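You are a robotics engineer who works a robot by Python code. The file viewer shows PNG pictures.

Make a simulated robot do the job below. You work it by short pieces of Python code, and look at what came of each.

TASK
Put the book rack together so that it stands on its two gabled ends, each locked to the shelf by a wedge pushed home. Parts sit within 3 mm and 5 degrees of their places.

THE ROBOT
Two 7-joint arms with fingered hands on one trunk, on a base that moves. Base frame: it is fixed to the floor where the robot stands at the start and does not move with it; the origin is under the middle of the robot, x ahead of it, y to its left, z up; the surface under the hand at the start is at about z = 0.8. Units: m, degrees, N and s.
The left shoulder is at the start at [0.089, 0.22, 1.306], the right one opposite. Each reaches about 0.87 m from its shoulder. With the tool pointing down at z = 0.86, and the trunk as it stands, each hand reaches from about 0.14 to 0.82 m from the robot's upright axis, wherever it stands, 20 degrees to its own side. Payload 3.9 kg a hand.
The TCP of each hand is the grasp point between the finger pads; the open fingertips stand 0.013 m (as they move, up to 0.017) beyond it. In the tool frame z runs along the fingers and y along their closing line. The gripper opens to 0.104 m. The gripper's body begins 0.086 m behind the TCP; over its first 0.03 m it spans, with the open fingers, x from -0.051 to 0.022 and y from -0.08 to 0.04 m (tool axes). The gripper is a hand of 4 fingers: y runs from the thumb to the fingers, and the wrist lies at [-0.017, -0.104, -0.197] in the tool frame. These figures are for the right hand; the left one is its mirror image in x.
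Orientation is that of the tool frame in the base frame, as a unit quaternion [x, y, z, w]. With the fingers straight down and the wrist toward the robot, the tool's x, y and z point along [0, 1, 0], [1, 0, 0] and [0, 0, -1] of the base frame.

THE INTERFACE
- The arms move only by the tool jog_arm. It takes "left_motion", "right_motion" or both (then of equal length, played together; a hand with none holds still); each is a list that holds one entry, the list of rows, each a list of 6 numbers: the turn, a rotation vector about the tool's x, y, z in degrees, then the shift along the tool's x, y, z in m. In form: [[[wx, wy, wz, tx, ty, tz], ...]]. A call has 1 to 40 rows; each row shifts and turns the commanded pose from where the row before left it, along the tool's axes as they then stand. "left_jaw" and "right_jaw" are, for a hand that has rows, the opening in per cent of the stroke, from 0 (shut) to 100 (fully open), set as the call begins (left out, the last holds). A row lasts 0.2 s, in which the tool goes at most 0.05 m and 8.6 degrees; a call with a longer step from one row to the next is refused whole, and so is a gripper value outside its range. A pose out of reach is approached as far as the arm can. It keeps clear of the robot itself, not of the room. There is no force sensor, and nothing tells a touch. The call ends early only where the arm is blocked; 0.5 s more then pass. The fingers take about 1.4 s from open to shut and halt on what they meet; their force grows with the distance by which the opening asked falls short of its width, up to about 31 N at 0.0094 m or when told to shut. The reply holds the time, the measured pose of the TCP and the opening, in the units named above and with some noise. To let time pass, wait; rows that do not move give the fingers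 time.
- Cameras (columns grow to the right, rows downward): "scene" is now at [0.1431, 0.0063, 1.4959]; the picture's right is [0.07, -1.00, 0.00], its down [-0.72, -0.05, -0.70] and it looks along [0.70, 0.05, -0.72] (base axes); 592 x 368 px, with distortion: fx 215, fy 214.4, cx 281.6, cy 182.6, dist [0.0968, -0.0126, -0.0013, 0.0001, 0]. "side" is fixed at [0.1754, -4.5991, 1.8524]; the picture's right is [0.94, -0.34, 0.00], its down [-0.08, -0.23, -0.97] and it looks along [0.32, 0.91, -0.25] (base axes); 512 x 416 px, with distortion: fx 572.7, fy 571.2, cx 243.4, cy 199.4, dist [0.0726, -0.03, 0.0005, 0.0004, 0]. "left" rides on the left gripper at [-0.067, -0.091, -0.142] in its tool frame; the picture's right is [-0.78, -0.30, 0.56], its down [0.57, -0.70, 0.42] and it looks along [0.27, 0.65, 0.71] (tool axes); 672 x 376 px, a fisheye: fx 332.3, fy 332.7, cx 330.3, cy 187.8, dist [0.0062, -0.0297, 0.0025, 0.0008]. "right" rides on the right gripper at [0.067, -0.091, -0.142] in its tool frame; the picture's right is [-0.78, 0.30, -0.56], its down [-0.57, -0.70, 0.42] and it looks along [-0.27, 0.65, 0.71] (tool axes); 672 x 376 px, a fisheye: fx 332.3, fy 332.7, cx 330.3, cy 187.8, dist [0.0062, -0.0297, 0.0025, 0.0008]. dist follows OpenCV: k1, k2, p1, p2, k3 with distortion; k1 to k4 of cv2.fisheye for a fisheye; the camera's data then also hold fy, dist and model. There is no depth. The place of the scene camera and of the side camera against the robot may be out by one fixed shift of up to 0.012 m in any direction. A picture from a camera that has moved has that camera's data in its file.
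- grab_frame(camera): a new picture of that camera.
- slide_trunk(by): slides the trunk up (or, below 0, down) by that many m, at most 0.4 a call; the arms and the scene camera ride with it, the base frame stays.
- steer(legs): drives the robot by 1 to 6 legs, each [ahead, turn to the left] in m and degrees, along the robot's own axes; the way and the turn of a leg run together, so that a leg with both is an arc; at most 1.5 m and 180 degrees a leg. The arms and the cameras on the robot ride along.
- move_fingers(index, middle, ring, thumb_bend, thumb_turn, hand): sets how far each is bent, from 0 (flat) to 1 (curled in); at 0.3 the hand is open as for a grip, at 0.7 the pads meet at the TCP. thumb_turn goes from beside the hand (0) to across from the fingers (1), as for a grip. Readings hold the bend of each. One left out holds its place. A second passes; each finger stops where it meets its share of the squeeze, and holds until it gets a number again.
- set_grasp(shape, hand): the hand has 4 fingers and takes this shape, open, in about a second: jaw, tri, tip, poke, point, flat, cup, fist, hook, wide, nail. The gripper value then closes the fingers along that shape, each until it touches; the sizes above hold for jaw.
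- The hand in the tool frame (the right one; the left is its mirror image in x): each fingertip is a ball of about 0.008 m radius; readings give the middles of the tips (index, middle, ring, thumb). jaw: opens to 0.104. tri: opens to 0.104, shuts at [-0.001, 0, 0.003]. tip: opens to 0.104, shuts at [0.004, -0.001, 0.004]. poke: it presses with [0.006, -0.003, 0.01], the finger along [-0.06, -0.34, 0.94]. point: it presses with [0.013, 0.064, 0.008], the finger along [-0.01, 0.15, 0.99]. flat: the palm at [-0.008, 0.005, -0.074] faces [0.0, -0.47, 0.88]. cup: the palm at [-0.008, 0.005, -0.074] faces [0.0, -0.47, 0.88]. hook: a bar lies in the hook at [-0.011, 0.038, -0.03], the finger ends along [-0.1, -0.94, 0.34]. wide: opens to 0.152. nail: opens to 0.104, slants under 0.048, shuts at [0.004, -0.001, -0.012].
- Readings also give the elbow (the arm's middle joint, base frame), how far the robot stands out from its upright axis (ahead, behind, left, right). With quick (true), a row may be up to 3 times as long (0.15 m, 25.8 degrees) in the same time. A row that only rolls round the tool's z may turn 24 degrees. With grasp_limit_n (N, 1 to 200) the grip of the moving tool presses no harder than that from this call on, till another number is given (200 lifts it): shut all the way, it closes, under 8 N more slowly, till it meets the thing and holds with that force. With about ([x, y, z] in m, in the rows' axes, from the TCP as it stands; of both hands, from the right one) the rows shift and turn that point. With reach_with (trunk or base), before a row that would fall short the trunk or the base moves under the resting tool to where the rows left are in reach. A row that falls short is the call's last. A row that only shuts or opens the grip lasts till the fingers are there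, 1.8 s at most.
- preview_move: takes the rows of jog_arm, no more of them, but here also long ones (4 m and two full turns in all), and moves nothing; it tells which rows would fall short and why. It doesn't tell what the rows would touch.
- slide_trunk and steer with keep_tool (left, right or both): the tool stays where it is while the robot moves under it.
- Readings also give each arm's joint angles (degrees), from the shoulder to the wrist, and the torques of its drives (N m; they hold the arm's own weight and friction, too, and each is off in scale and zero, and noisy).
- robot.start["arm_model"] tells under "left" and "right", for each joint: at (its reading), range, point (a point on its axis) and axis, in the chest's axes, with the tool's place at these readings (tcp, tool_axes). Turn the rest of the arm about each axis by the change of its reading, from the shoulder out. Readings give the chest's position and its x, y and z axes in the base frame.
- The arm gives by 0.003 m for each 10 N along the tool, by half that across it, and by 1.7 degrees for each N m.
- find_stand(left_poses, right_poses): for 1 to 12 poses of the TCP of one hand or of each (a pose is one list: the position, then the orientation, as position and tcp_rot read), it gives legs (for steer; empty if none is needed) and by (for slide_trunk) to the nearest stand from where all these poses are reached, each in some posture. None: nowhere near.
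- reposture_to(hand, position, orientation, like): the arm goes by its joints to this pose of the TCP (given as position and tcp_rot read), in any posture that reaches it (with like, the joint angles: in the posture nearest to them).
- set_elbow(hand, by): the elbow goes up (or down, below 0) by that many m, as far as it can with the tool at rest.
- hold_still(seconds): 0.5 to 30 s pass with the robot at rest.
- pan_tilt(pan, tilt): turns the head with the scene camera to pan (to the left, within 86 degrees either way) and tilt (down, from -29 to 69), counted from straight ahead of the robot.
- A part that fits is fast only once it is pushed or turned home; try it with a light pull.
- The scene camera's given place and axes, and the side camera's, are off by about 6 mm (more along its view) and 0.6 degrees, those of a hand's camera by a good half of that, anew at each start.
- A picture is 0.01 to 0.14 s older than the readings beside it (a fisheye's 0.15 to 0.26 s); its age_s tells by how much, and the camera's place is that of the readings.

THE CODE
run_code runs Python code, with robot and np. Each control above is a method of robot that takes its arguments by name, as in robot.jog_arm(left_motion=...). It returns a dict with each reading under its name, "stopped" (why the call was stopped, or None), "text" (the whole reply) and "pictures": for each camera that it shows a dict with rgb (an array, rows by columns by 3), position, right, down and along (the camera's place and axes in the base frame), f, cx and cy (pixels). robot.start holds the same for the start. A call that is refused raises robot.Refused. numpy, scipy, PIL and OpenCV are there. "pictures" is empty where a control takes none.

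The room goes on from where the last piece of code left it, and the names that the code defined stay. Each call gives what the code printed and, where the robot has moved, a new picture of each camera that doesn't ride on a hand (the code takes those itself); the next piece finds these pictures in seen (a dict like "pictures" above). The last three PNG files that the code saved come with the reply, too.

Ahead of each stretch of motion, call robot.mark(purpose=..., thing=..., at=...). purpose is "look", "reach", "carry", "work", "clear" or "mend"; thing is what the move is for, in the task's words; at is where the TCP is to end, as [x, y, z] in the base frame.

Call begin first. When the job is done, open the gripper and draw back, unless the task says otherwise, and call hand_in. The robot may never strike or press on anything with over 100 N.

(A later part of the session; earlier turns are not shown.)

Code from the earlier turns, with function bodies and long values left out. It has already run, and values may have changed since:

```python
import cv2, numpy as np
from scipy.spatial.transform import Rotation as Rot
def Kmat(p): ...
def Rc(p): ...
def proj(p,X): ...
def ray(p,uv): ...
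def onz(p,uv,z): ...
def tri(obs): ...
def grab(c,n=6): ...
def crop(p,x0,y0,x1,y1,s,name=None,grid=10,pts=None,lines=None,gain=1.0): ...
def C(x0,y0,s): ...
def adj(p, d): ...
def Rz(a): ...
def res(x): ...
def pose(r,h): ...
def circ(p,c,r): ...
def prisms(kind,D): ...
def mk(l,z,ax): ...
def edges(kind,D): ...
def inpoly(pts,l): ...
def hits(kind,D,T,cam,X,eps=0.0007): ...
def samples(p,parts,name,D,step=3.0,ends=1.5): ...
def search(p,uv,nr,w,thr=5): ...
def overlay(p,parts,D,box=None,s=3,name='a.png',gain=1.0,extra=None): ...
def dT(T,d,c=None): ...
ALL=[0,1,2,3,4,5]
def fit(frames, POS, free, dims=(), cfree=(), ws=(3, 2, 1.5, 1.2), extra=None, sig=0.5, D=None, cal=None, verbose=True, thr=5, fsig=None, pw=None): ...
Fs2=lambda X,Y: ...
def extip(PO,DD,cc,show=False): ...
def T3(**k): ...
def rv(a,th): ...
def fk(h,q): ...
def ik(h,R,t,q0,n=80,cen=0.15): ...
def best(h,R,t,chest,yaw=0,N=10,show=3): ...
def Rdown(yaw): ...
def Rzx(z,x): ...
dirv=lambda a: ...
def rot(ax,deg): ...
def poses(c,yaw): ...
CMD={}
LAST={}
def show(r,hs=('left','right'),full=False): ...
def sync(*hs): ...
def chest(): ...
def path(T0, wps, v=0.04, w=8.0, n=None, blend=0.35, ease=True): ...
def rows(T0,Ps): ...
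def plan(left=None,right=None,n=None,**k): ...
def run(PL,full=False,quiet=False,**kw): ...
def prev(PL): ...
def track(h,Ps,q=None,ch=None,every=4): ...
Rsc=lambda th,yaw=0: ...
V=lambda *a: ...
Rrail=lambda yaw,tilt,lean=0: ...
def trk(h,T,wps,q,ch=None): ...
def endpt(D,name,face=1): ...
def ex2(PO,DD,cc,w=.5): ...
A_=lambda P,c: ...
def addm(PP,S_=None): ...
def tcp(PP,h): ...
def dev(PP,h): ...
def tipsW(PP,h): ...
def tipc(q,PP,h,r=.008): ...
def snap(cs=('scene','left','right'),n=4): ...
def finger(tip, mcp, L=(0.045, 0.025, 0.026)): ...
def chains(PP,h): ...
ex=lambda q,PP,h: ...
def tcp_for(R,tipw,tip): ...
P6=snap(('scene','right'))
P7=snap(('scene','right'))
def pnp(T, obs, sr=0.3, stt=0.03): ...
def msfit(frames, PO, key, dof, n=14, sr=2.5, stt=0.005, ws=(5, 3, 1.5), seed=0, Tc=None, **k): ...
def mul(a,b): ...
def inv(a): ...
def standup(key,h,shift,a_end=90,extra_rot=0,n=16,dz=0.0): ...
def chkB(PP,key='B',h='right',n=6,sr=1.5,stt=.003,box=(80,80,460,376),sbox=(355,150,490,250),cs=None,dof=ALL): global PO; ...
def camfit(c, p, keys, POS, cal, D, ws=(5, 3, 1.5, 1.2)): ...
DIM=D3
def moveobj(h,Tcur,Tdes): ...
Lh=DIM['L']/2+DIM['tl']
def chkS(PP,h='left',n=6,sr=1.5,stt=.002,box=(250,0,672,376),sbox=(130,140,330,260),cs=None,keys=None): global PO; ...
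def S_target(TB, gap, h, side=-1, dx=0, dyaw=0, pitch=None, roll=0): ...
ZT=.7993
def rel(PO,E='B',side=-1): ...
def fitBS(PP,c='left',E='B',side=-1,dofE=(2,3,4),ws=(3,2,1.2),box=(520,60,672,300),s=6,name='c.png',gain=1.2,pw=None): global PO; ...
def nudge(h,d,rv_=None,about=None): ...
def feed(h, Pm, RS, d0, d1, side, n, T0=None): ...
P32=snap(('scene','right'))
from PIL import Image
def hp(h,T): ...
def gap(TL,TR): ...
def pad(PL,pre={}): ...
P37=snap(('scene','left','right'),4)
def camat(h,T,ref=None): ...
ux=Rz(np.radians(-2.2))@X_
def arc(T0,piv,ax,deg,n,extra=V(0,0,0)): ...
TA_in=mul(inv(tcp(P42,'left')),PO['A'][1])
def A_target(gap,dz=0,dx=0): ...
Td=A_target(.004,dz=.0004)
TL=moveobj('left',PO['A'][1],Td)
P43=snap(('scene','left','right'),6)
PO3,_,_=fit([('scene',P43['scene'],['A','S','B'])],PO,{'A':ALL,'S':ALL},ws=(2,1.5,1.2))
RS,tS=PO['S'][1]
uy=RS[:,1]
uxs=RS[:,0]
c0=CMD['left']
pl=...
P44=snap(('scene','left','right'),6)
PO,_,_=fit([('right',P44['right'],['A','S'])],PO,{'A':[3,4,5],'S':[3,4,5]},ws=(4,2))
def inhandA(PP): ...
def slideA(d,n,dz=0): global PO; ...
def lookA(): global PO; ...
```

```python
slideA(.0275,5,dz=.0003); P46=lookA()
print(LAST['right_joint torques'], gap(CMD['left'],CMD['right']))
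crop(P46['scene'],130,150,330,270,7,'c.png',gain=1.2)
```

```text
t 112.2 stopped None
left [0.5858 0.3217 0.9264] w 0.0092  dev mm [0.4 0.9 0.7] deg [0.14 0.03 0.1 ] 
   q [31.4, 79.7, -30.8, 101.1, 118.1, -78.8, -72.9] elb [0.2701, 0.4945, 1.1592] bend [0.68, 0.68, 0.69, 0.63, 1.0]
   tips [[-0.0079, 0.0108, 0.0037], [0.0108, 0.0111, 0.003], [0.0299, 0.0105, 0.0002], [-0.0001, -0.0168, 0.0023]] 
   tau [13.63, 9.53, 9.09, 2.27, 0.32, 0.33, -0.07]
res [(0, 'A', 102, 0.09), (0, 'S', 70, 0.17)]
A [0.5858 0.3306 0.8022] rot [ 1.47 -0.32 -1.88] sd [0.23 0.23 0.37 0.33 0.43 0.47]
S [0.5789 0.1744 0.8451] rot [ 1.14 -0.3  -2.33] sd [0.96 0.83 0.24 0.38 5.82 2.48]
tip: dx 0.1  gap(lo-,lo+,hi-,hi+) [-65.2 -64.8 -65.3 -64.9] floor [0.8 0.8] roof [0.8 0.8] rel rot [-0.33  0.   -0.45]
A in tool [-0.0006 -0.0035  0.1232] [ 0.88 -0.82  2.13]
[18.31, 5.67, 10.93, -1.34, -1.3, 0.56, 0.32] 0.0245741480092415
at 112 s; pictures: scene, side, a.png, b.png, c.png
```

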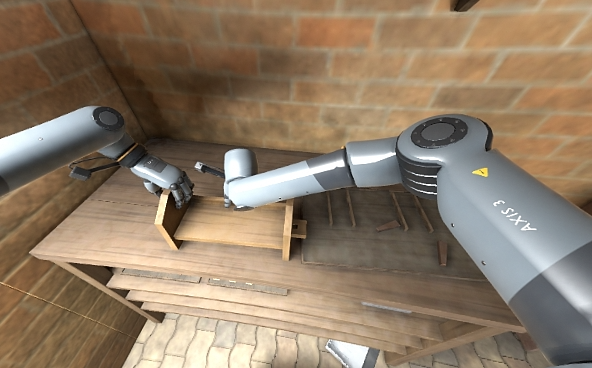

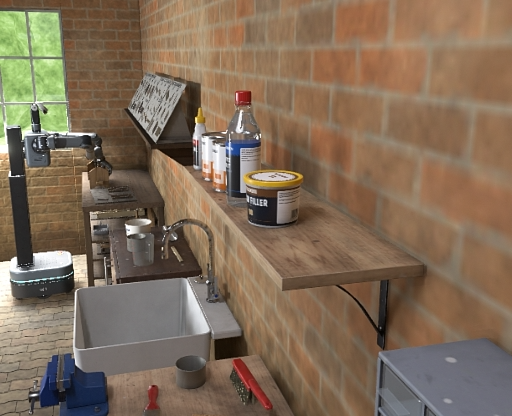

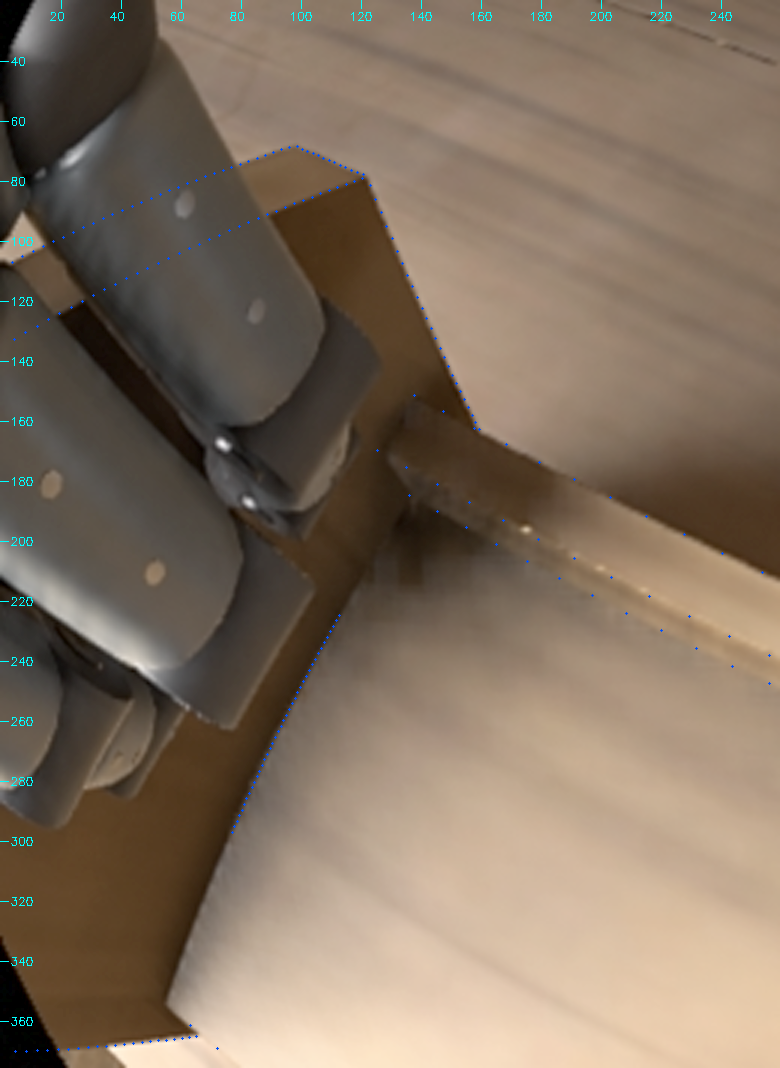

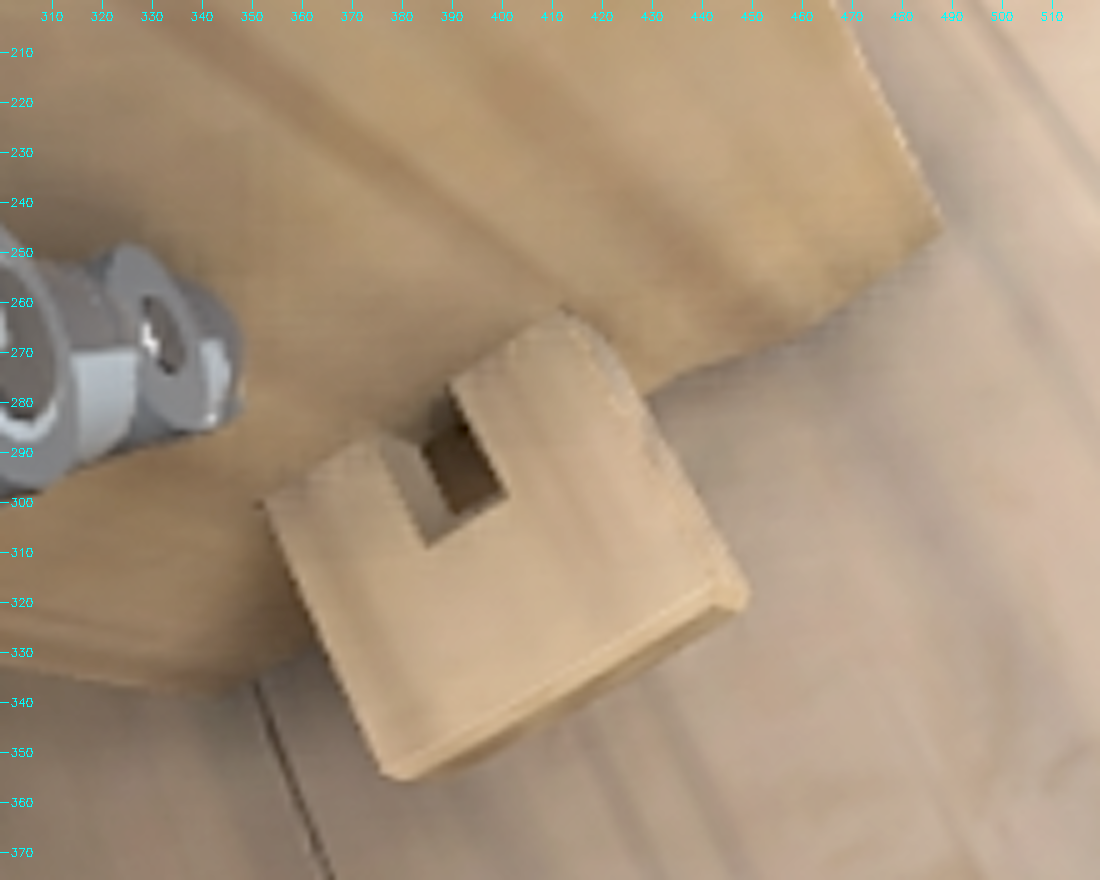

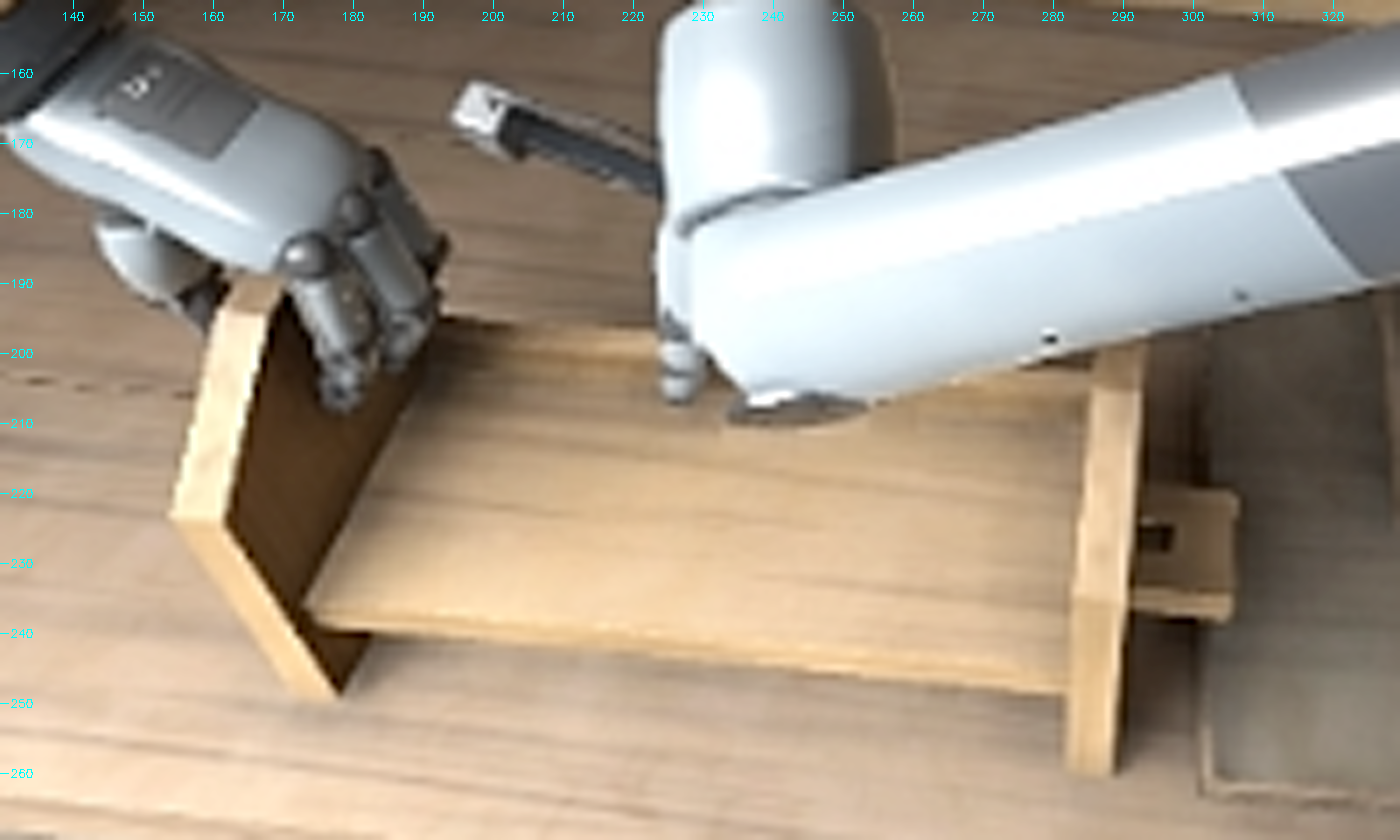

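```python
pv=V(.5725,.012,ZT)
PL={h:arc(CMD[h],pv,ux,-.75,2) for h in('left','right')}
robot.mark(purpose='carry',thing='book rack',at=list(PL['left'][-1][1]))
r=run(PL,full=True)
robot.mark(purpose='clear',thing='book rack',at=list(CMD['left'][1]))
r=robot.jog_arm(left_motion=[[[0]*6]],right_motion=[[[0]*6]],left_jaw=45,right_jaw=32); show(r,full=True)
P47=snap(('scene','left','right'),6)
G=rot(ux,-.7)
for k in 'ABS': PO[k]=(PO[k][0],(G@PO[k][1][0],pv+G@(PO[k][1][1]-pv)))
PO['S']=('shelf',(Rz(np.radians(-2.3)),V(.579,.170,.8443)))
PO,_,_=fit([('left',P47['left'],['A','S'])],PO,{'A':ALL},ws=(5,3,2,1.2))
overlay(A_(P47,'left'),PO,DIM,box=(212,0,672,376),s=3,name='a.png',gain=1.2)
crop(P47['scene'],130,150,330,270,7,'c.png',gain=1.2); crop(P47['right'],0,0,450,376,3,'b.png',gain=1.2)
```

```text
t 113.0 stopped None
left [0.5861 0.3233 0.9231] w 0.0092  dev mm [0.7 0.9 1.5] deg [ 0.21  0.15 -0.13] 
   q [31.0, 79.4, -30.7, 100.3, 118.6, -79.0, -73.9] elb [0.271, 0.4933, 1.1582] bend [0.68, 0.68, 0.69, 0.63, 1.0]
   tips [[-0.0079, 0.0108, 0.0037], [0.0108, 0.0111, 0.003], [0.0299, 0.0105, 0.0002], [-0.0001, -0.0168, 0.0023]] 
   tau [12.12, 9.55, 8.39, 1.79, 0.23, 0.0, -0.22]
right [0.642  0.1984 0.873 ] w 0.0032  dev mm [ 2.9 -0.8  0.9] deg [0.06 0.16 0.06] 
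   q [91.8, 16.7, -101.0, 85.4, 63.8, -49.3, 112.6] elb [0.468, -0.1886, 1.2022] bend [0.7, 0.69, 0.69, 0.66, 1.0]
   tips [[0.0062, 0.007, 0.0042], [-0.0108, 0.0105, 0.0043], [-0.0297, 0.0119, -0.001], [-0.0002, -0.0154, 0.0021]] 
   tau [17.83, 5.3, 10.57, -1.81, -1.32, 0.36, 0.28]
t 115.3 stopped None
left [0.5859 0.3229 0.9232] w 0.046  dev mm [0.5 0.5 1.6] deg [ 0.09  0.04 -0.02] 
   q [30.9, 79.3, -30.7, 100.2, 118.6, -78.9, -74.0] elb [0.271, 0.4933, 1.1582] bend [0.52, 0.52, 0.52, 0.52, 1.0]
   tips [[-0.0102, 0.031, 0.0037], [0.0112, 0.0307, 0.0041], [0.0317, 0.031, -0.0004], [-0.0009, -0.032, 0.0032]] 
   tau [11.87, 9.84, 7.93, 1.34, -0.21, -0.04, -0.26]
right [0.6418 0.1997 0.8737] w 0.033  dev mm [2.7 0.5 1.6] deg [0.06 0.16 0.06] 
   q [91.7, 16.5, -100.9, 84.9, 64.1, -49.3, 112.3] elb [0.4702, -0.184, 1.2031] bend [0.57, 0.57, 0.57, 0.58, 1.0]
   tips [[0.0097, 0.024, 0.004], [-0.0111, 0.0238, 0.004], [-0.0317, 0.0251, 0.0012], [0.0002, -0.0263, 0.0029]] 
   tau [16.38, 4.71, 8.85, -1.05, -1.15, 0.15, 0.08]
res [(0, 'A', 242, 0.18), (0, 'S', 118, 0.76)]
A [0.5843 0.3267 0.7999] rot [-0.34  0.1  -2.52] sd [0.11 0.1  0.1  0.21 0.22 0.25]
at 115 s; pictures: scene, side, a.png, c.png, b.png
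```

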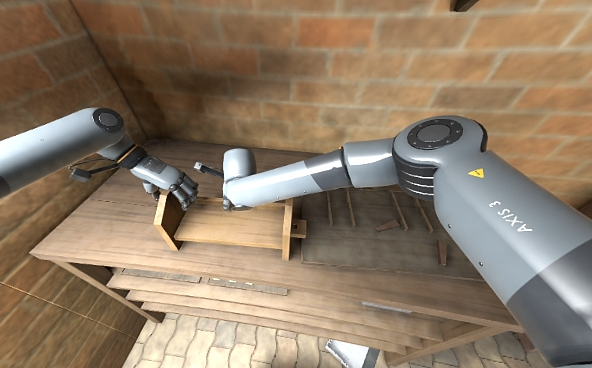

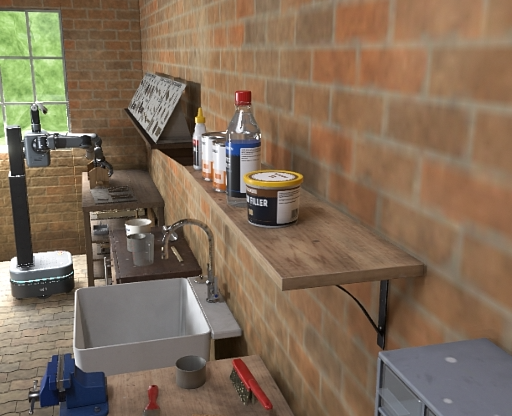

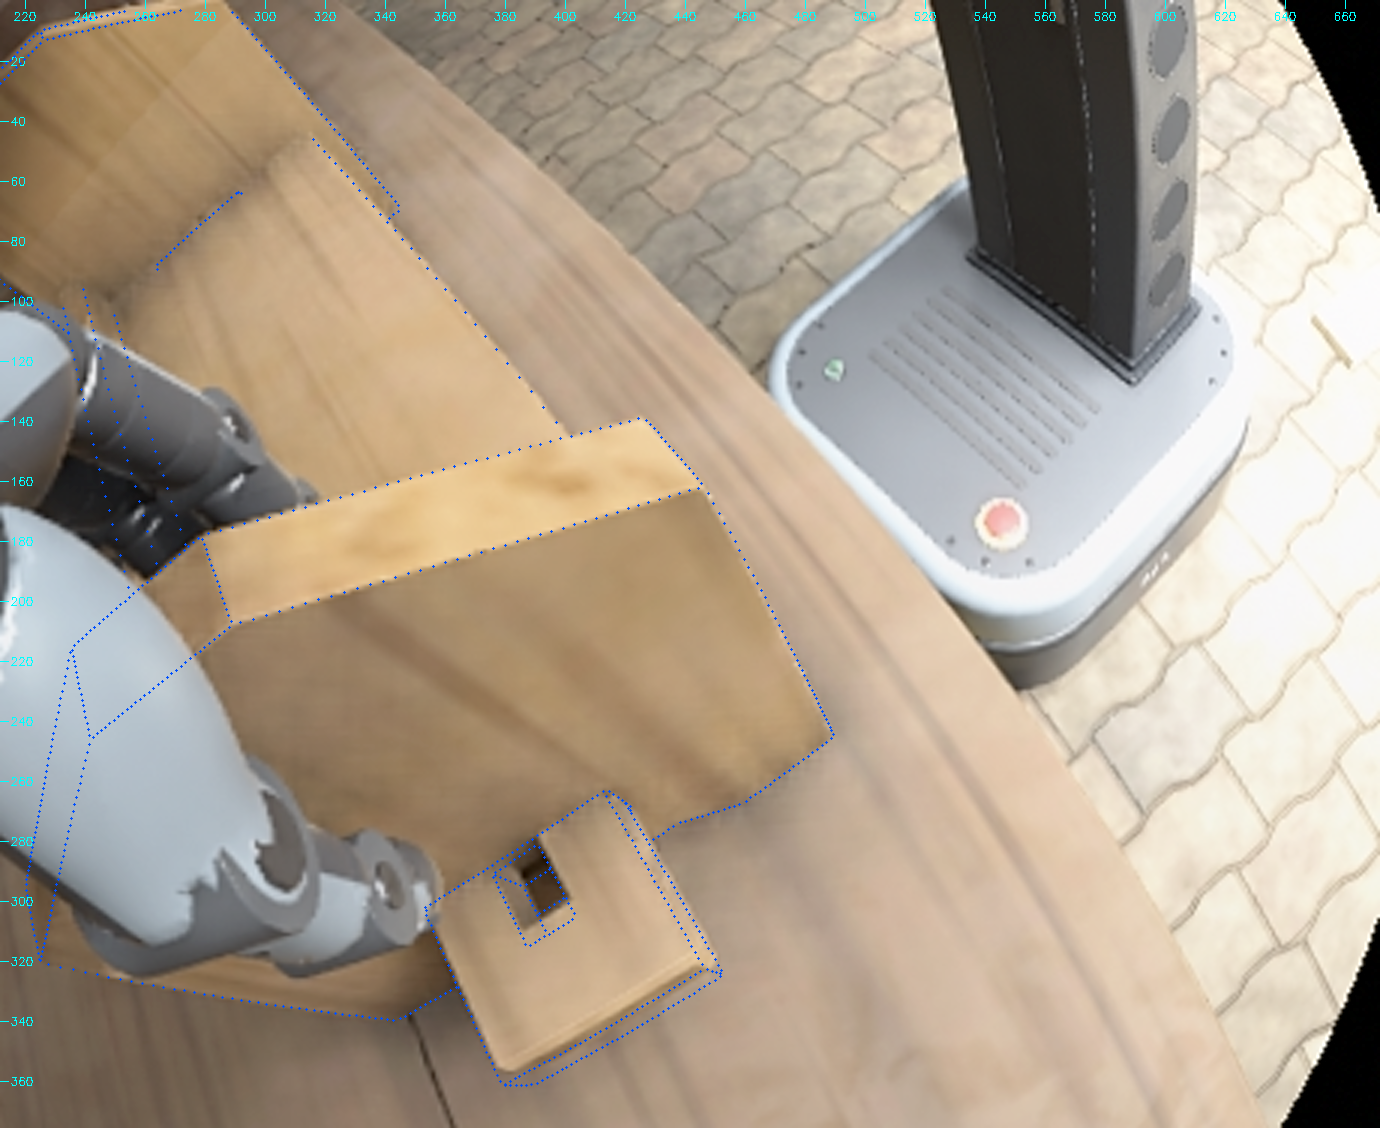

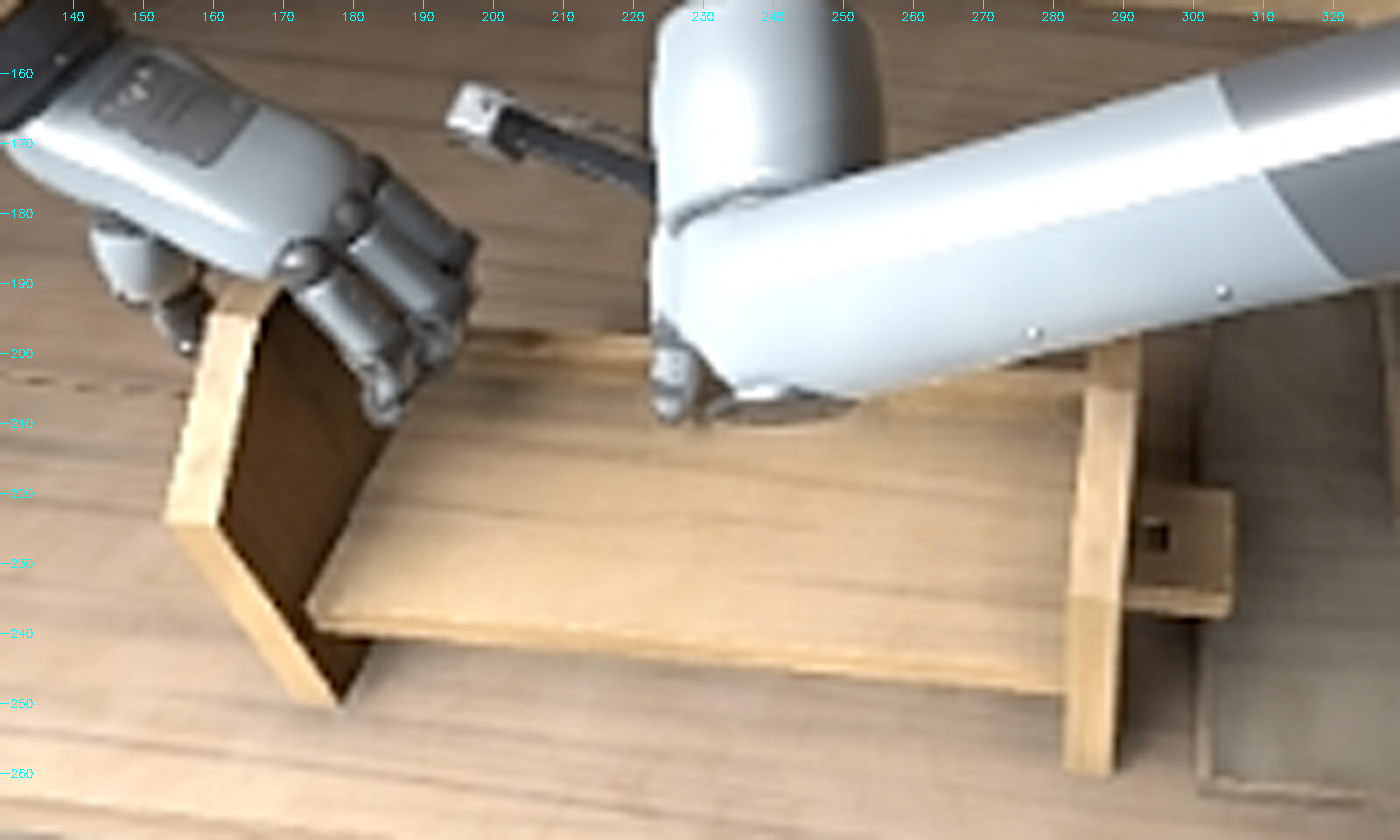

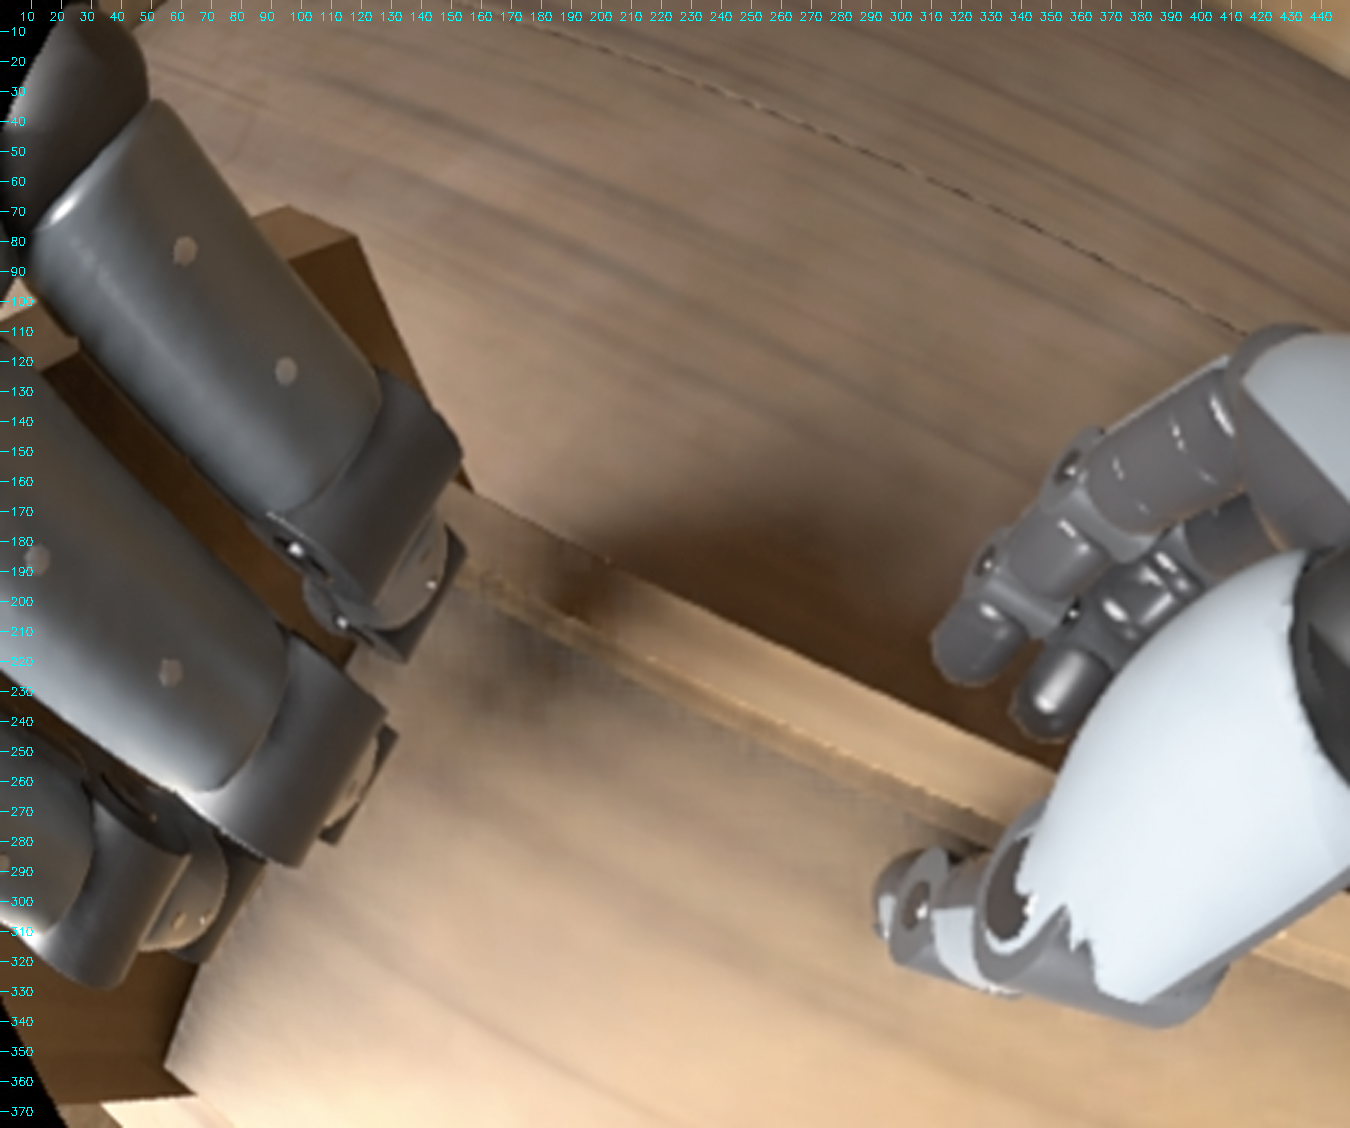

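```python
PO,_,_=fit([('left',P47['left'],['A','S'])],PO,{'A':ALL,'S':[2,3,4,5]},ws=(5,3,2,1.2)); rel(PO,'A',1)
W1=V(.632,-.297,.81);W2=V(.553,-.419,.81)
for n in range(0,48):
    PP=globals().get('P%d'%n)
    if not isinstance(PP,dict): continue
    for c in('left','right'):
        if c in PP and isinstance(PP[c],dict) and 'rgb' in PP[c]:
            q=A_(PP,c); o=[]
            for w in(W1,W2):
                d=w-q['position']; uv=proj(q,w[None])[0]
                if d@q['along']>0 and 0<uv[0]<672 and 0<uv[1]<376 and np.linalg.norm(d)<.48: o.append((uv.round(0).tolist(),round(np.linalg.norm(d),2)))
                else: o.append(None)
            if any(o): print(n,c,o)
```

```text
res [(0, 'A', 246, 0.18), (0, 'S', 169, 0.18)]
A [0.5843 0.3267 0.7999] rot [-0.35  0.09 -2.52] sd [0.11 0.1  0.1  0.21 0.21 0.25]
S [0.5782 0.1682 0.8444] rot [ 0.    0.   -2.31] sd [0.07 0.17 0.19 0.63]
tip: dx 0.0  gap(lo-,lo+,hi-,hi+) [-61.3 -61.5 -61.2 -61.4] floor [-0.1 -0.1] roof [1.7 1.7] rel rot [ 0.35 -0.09  0.21]
1 right [([252.0, 238.0], np.float64(0.38)), ([315.0, 350.0], np.float64(0.39))]
2 right [([252.0, 371.0], np.float64(0.37)), ([384.0, 330.0], np.float64(0.35))]
3 right [None, ([414.0, 364.0], np.float64(0.3))]
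4 right [None, ([413.0, 339.0], np.float64(0.31))]
5 right [None, ([425.0, 351.0], np.float64(0.3))]
6 right [None, ([430.0, 349.0], np.float64(0.29))]
7 right [None, ([444.0, 330.0], np.float64(0.29))]
8 right [([292.0, 355.0], np.float64(0.31)), ([454.0, 310.0], np.float64(0.3))]
9 right [([293.0, 353.0], np.float64(0.31)), ([453.0, 307.0], np.float64(0.3))]
10 right [([293.0, 356.0], np.float64(0.31)), ([454.0, 311.0], np.float64(0.3))]
11 right [([298.0, 358.0], np.float64(0.3)), ([461.0, 303.0], np.float64(0.29))]
12 right [([311.0, 322.0], np.float64(0.31)), ([467.0, 278.0], np.float64(0.3))]
13 right [([316.0, 328.0], np.float64(0.31)), ([469.0, 275.0], np.float64(0.31))]
14 right [([316.0, 327.0], np.float64(0.31)), ([469.0, 274.0], np.float64(0.31))]
15 right [([303.0, 323.0], np.float64(0.34)), ([414.0, 253.0], np.float64(0.38))]
16 right [([301.0, 317.0], np.float64(0.35)), ([376.0, 255.0], np.float64(0.44))]
17 right [([308.0, 312.0], np.float64(0.36)), ([383.0, 250.0], np.float64(0.44))]
18 right [([330.0, 302.0], np.float64(0.32)), ([407.0, 239.0], np.float64(0.42))]
30 right [([422.0, 203.0], np.float64(0.25)), ([556.0, 145.0], np.float64(0.33))]
31 right [([459.0, 186.0], np.float64(0.23)), ([587.0, 129.0], np.float64(0.32))]
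32 right [([472.0, 158.0], np.float64(0.25)), ([609.0, 116.0], np.float64(0.32))]
33 right [([472.0, 157.0], np.float64(0.25)), ([609.0, 116.0], np.float64(0.32))]
34 right [([348.0, 179.0], np.float64(0.45)), None]
35 right [([348.0, 179.0], np.float64(0.45)), None]
36 right [([349.0, 179.0], np.float64(0.45)), None]
37 left [([366.0, 98.0], np.float64(0.41)), None]
37 right [([207.0, 344.0], np.float64(0.38)), None]
38 left [([368.0, 99.0], np.float64(0.41)), None]
at 115 s; pictures: none, as the robot has not moved
```

```python
def tile(items,cols=4,r=48,s=4,name='a.png',gain=1.6,parts=None):
    ims=[]
    for n,c,w in items:
        q=A_(globals()['P%d'%n],c); u,v=proj(q,w[None])[0].round().astype(int); h,wd=q['rgb'].shape[:2]
        x0=int(np.clip(u-r,0,wd-2*r)); y0=int(np.clip(v-r,0,h-2*r))
        im=crop(q,x0,y0,x0+2*r,y0+2*r,s,None,gain=gain,grid=20) if parts is None else overlay(q,parts,DIM,box=(x0,y0,x0+2*r,y0+2*r),s=s,name=None,gain=gain)
        cv2.putText(im,'%d%s'%(n,c[0]),(im.shape[1]-50,im.shape[0]-10),0,.6,(255,255,0),1); ims.append(im)
    while len(ims)%cols: ims.append(ims[0]*0)
    Image.fromarray(np.vstack([np.hstack(ims[i:i+cols]) for i in range(0,len(ims),cols)])).save(name)
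tile([(n,'right',W1) for n in(1,8,12,15,18,30,32,37)]+[(37,'left',W1)],cols=3,name='a.png')
tile([(n,'right',W2) for n in(1,2,3,7,8,12,15,18,32)],cols=3,name='b.png')
```

```text
at 115 s; pictures: a.png, b.png
```

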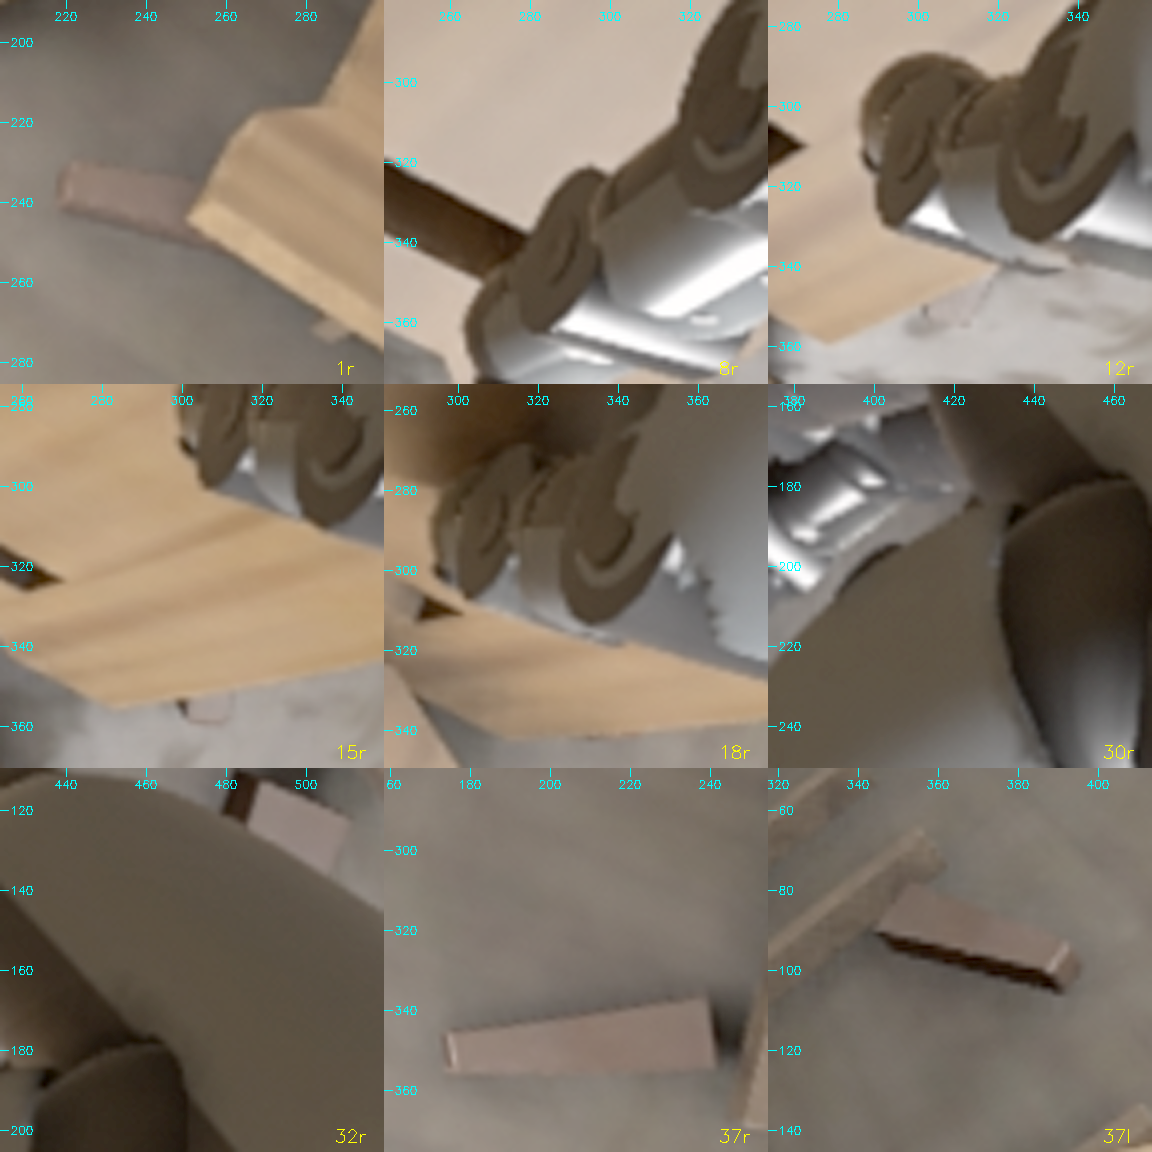

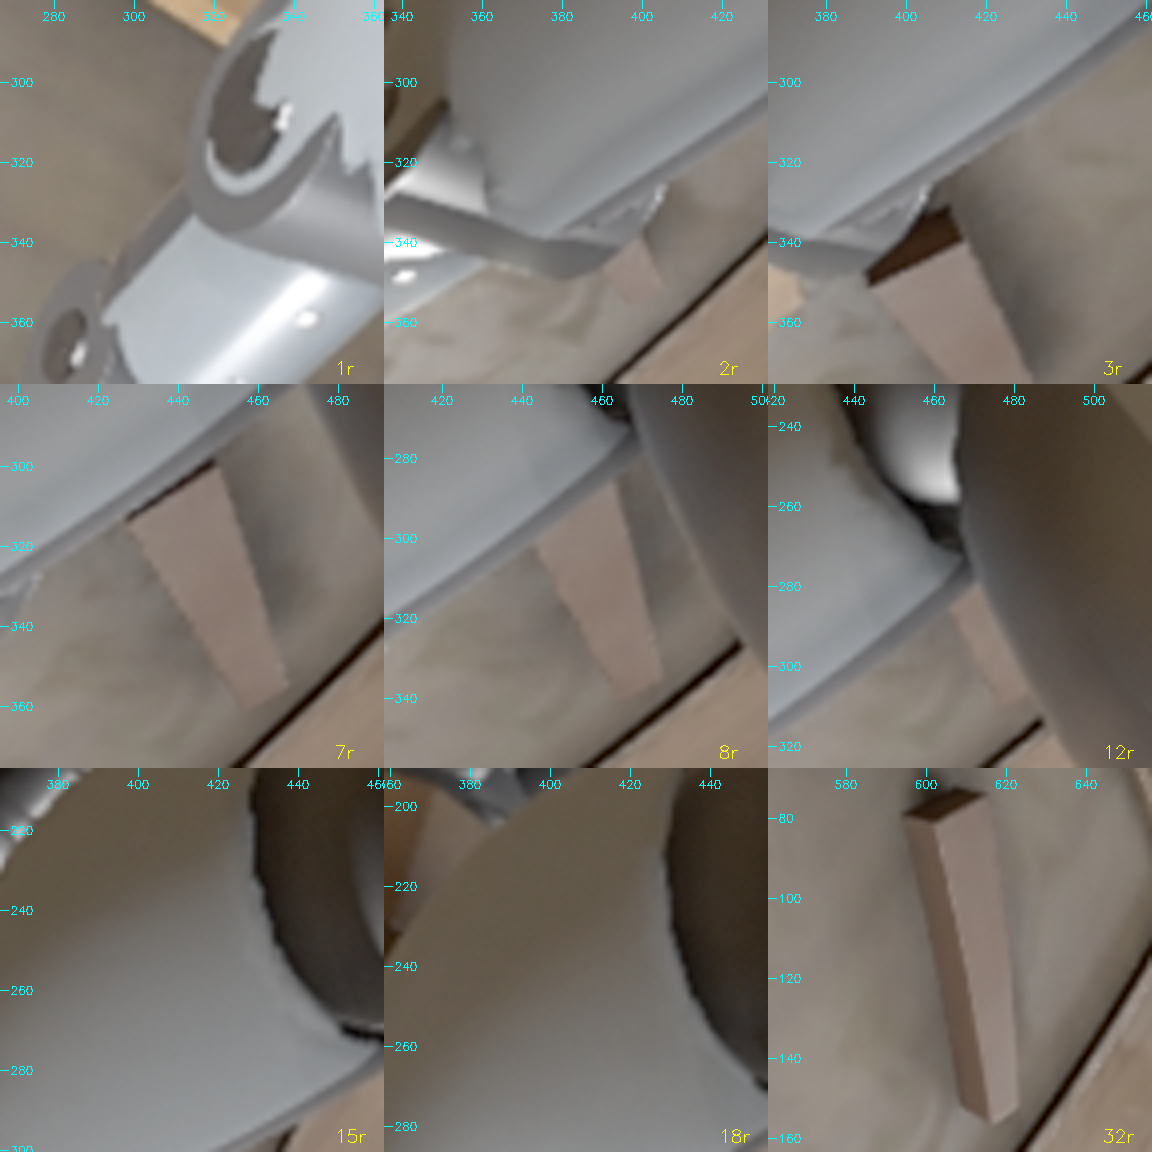

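```python
def quad(PP,c,uv,z=.816):
    X=onz(A_(PP,c),uv,z); h0,h1,t1,t0=X
    hd=(h1-h0); a=t0-h0; b=t1-h1; ang=lambda u,v:np.degrees(np.arccos(u@v/np.linalg.norm(u)/np.linalg.norm(v)))
    print(X.round(4).tolist(),'head %.1f tip %.1f sides %.1f %.1f ang %.1f %.1f'%(np.linalg.norm(hd)*1e3,np.linalg.norm(t1-t0)*1e3,np.linalg.norm(a)*1e3,np.linalg.norm(b)*1e3,ang(hd,a),ang(-hd,b))); return X
X1=quad(P37,'right',[(239.3,336.3),(241.5,353.5),(174.5,355.5),(173.5,345.3)])
quad(P37,'left',[(352,77.5),(344.5,90),(387.5,101.5),(392,93)])
X2=quad(P7,'right',[(427.5,313.5),(449.5,299.5),(467.5,355),(457.5,362)])
quad(P32,'right',[(602,81),(615.5,73.5),(623,152),(617,156.5)])
def wpose(tip_s,head_s,head_o,zc):
    z=head_s-tip_s; z[2]=0; z/=np.linalg.norm(z); y=head_o-head_s; y[2]=0; y-=z*(y@z); y/=np.linalg.norm(y)
    return np.c_[np.cross(y,z),y,z],V(tip_s[0],tip_s[1],zc)
DIM.update(wl=.076,wa=.011,wb=.021,wt=.011)
PO['W1']=('wedge',wpose(X1[3],X1[0],X1[1],.8105)); PO['W2']=('wedge',wpose(X2[3],X2[0],X2[1],.8105))
tile([(37,'right',W1),(37,'left',W1),(7,'right',W2),(32,'right',W2)],cols=2,s=6,parts={k:PO[k] for k in('W1','W2')})
```

```text
[[0.6517, -0.3284, 0.816], [0.6333, -0.3357, 0.816], [0.6069, -0.2649, 0.816], [0.6171, -0.2609, 0.816]] head 19.8 tip 11.0 sides 75.8 75.6 ang 84.5 88.7
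[[0.6299, -0.3405, 0.816], [0.6475, -0.329, 0.816], [0.6156, -0.2618, 0.816], [0.6053, -0.2685, 0.816]] head 21.0 tip 12.3 sides 76.0 74.5 ang 75.7 97.8
[[0.5866, -0.4259, 0.816], [0.5792, -0.4446, 0.816], [0.511, -0.411, 0.816], [0.5142, -0.4004, 0.816]] head 20.1 tip 11.0 sides 76.7 76.1 ang 87.9 85.2
[[0.5889, -0.4273, 0.816], [0.5812, -0.4462, 0.816], [0.5138, -0.4131, 0.816], [0.5173, -0.404, 0.816]] head 20.4 tip 9.7 sides 75.3 75.0 ang 85.7 86.1
at 115 s; pictures: a.png
```

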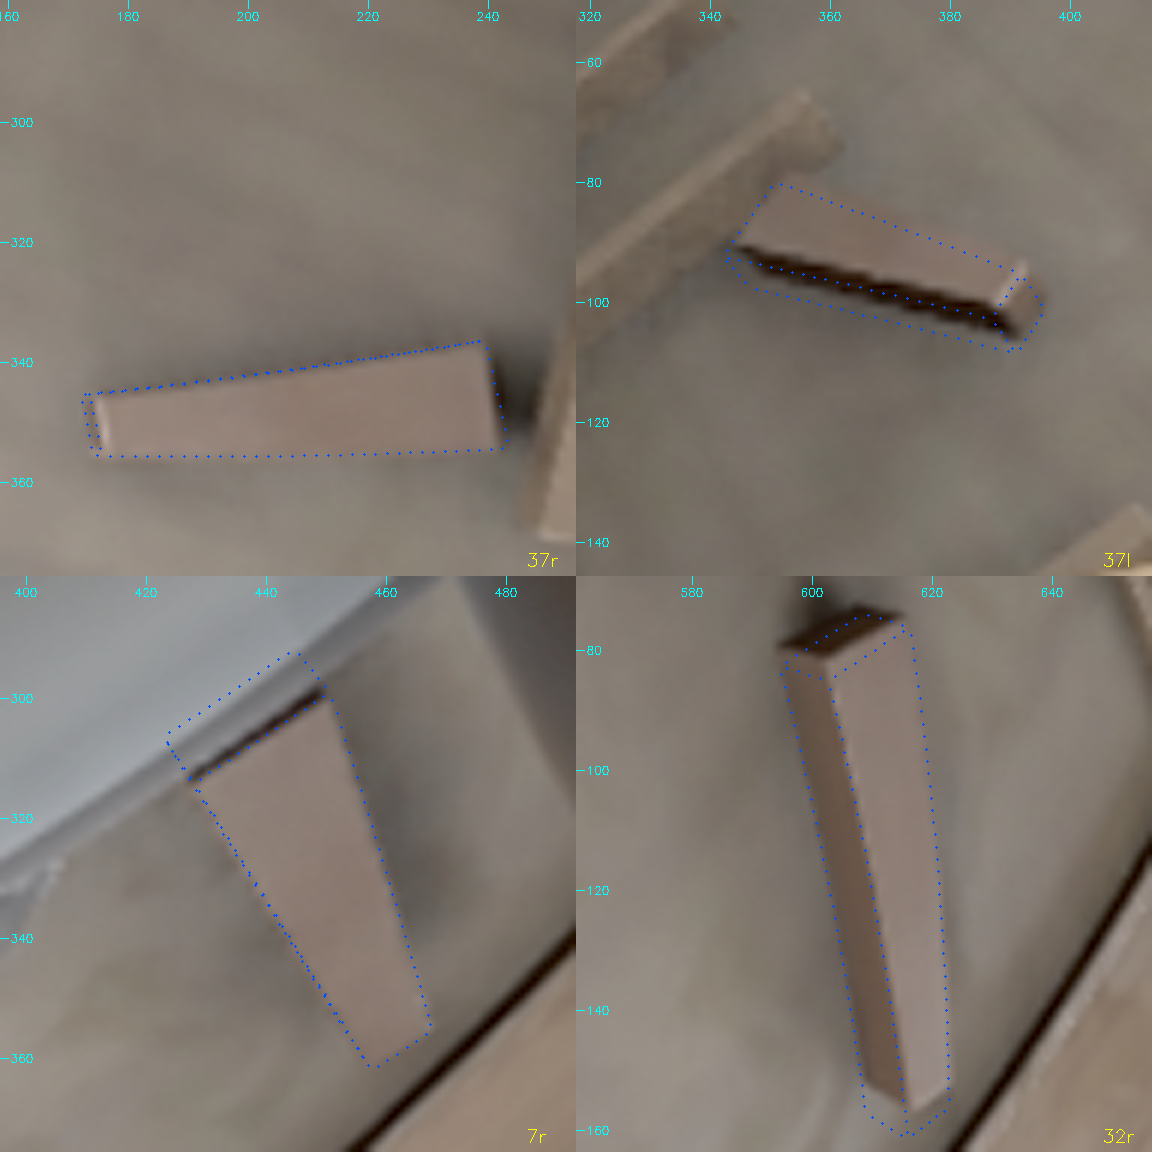

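```python
DIM.update(wl=.076,wa=.0108,wb=.020,wt=.011,ws=-.0045)
def wsym(X,zc):
    h=(X[0]+X[1])/2;t=(X[2]+X[3])/2; z=h-t; z[2]=0; z/=np.linalg.norm(z); y=X[1]-X[0]; y[2]=0; y-=z*(y@z); y/=np.linalg.norm(y)
    return np.c_[np.cross(y,z),y,z],V(t[0],t[1],zc)-y*DIM['wa']/2
PO['W1']=('wedge',wsym(X1,.8105)); PO['W2']=('wedge',wsym(X2,.8105))
for n,c,k in[(37,'right','W1'),(37,'left','W1'),(38,'left','W1'),(7,'right','W2'),(6,'right','W2'),(5,'right','W2'),(32,'right','W2'),(33,'right','W2'),(31,'right','W2')]:
    PP=globals()['P%d'%n]; print(n,c,k)
    try:
        P_,_,_=fit([(c,PP[c],[k])],PO,{k:[2,3,4]},ws=(5,3,2),thr=2,verbose=False)
        P_,D_,_=fit([(c,PP[c],[k])],P_,{k:[2,3,4]},dims=('wl','wa','wb','ws','wt'),ws=(1.5,1.2,1.2),thr=2)
        print('   skew mm %.2f'%((D_['ws']+(D_['wb']-D_['wa'])/2)*1e3))
    except Exception as e: print(e)
crop(P37['right'],165,325,255,370,16,'a.png',gain=1.5); crop(P6['right'],400,305,470,376,14,'b.png',gain=1.5)
```

```text
37 right W1
res [(0, 'W1', 75, 0.1)]
solution.py:74: UserWarning: Gimbal lock detected. Setting third angle to zero since it is not possible to uniquely determine all angles.
W1 [ 0.6164 -0.2619  0.8105] rot [113.73 -90.     0.  ] sd [2.8  0.46 0.6 ]
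{'wl': (np.float64(74.6), np.float64(0.9)), 'wa': (np.float64(10.3), np.float64(0.8)), 'wb': (np.float64(20.3), np.float64(1.1)), 'ws': (np.float64(-4.9), np.float64(3.6)), 'wt': (np.float64(11.3), np.float64(3.6))}
   skew mm 0.10
37 left W1
res [(0, 'W1', 59, 0.16)]
W1 [ 0.6141 -0.2618  0.8105] rot [113.32 -90.     0.  ] sd [2.95 0.55 0.99]
{'wl': (np.float64(75.8), np.float64(1.6)), 'wa': (np.float64(10.2), np.float64(1.4)), 'wb': (np.float64(21.1), np.float64(1.7)), 'ws': (np.float64(-4.5), np.float64(3.8)), 'wt': (np.float64(11.1), np.float64(0.9))}
   skew mm 0.97
38 left W1
res [(0, 'W1', 58, 0.16)]
W1 [ 0.6172 -0.2672  0.8105] rot [113.85 -90.     0.  ] sd [2.93 0.59 1.07]
{'wl': (np.float64(76.3), np.float64(1.6)), 'wa': (np.float64(9.8), np.float64(1.3)), 'wb': (np.float64(21.3), np.float64(1.7)), 'ws': (np.float64(-4.4), np.float64(3.8)), 'wt': (np.float64(11.2), np.float64(0.9))}
   skew mm 1.37
7 right W2
res [(0, 'W2', 67, 0.1)]
W2 [ 0.5147 -0.4011  0.8105] rot [158.43 -90.     0.  ] sd [2.45 2.75 1.04]
{'wl': (np.float64(75.3), np.float64(1.5)), 'wa': (np.float64(10.8), np.float64(0.8)), 'wb': (np.float64(21.1), np.float64(0.7)), 'ws': (np.float64(-4.0), np.float64(3.2)), 'wt': (np.float64(10.9), np.float64(3.9))}
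   skew mm 1.16
6 right W2
res [(0, 'W2', 54, 0.09)]
W2 [ 0.5158 -0.401   0.8105] rot [158.21 -90.     0.  ] sd [2.19 3.79 1.53]
{'wl': (np.float64(76.0), np.float64(4.0)), 'wa': (np.float64(10.7), np.float64(1.1)), 'wb': (np.float64(20.7), np.float64(0.6)), 'ws': (np.float64(-3.9), np.float64(2.9)), 'wt': (np.float64(9.8), np.float64(0.6))}
   skew mm 1.13
5 right W2
res [(0, 'W2', 51, 0.09)]
W2 [ 0.5158 -0.4012  0.8105] rot [158.05 -90.     0.  ] sd [2.43 3.8  1.63]
{'wl': (np.float64(76.0), np.float64(4.0)), 'wa': (np.float64(10.8), np.float64(1.2)), 'wb': (np.float64(20.7), np.float64(0.6)), 'ws': (np.float64(-3.8), np.float64(3.1)), 'wt': (np.float64(9.2), np.float64(0.7))}
   skew mm 1.12
32 right W2
res [(0, 'W2', 95, 0.09)]
W2 [ 0.5181 -0.4026  0.8105] rot [157.4 -90.    0. ] sd [1.95 0.84 0.45]
{'wl': (np.float64(74.7), np.float64(0.9)), 'wa': (np.float64(11.1), np.float64(0.8)), 'wb': (np.float64(20.4), np.float64(1.1)), 'ws': (np.float64(-5.3), np.float64(2.6)), 'wt': (np.float64(11.7), np.float64(0.5))}
   skew mm -0.60
33 right W2
res [(0, 'W2', 94, 0.1)]
W2 [ 0.5174 -0.4029  0.8105] rot [157.4 -90.    0. ] sd [1.97 0.84 0.44]
{'wl': (np.float64(74.6), np.float64(0.9)), 'wa': (np.float64(11.1), np.float64(0.8)), 'wb': (np.float64(20.8), np.float64(1.0)), 'ws': (np.float64(-5.3), np.float64(2.6)), 'wt': (np.float64(11.6), np.float64(0.5))}
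   skew mm -0.44
31 right W2
res [(0, 'W2', 95, 0.12)]
W2 [ 0.5164 -0.4043  0.8105] rot [157.54 -90.     0.  ] sd [1.94 0.86 0.44]
{'wl': (np.float64(74.9), np.float64(0.9)), 'wa': (np.float64(11.4), np.float64(1.0)), 'wb': (np.float64(20.7), np.float64(1.3)), 'ws': (np.float64(-5.0), np.float64(2.6)), 'wt': (np.float64(11.7), np.float64(0.5))}
   skew mm -0.36
at 115 s; pictures: a.png, b.png
```

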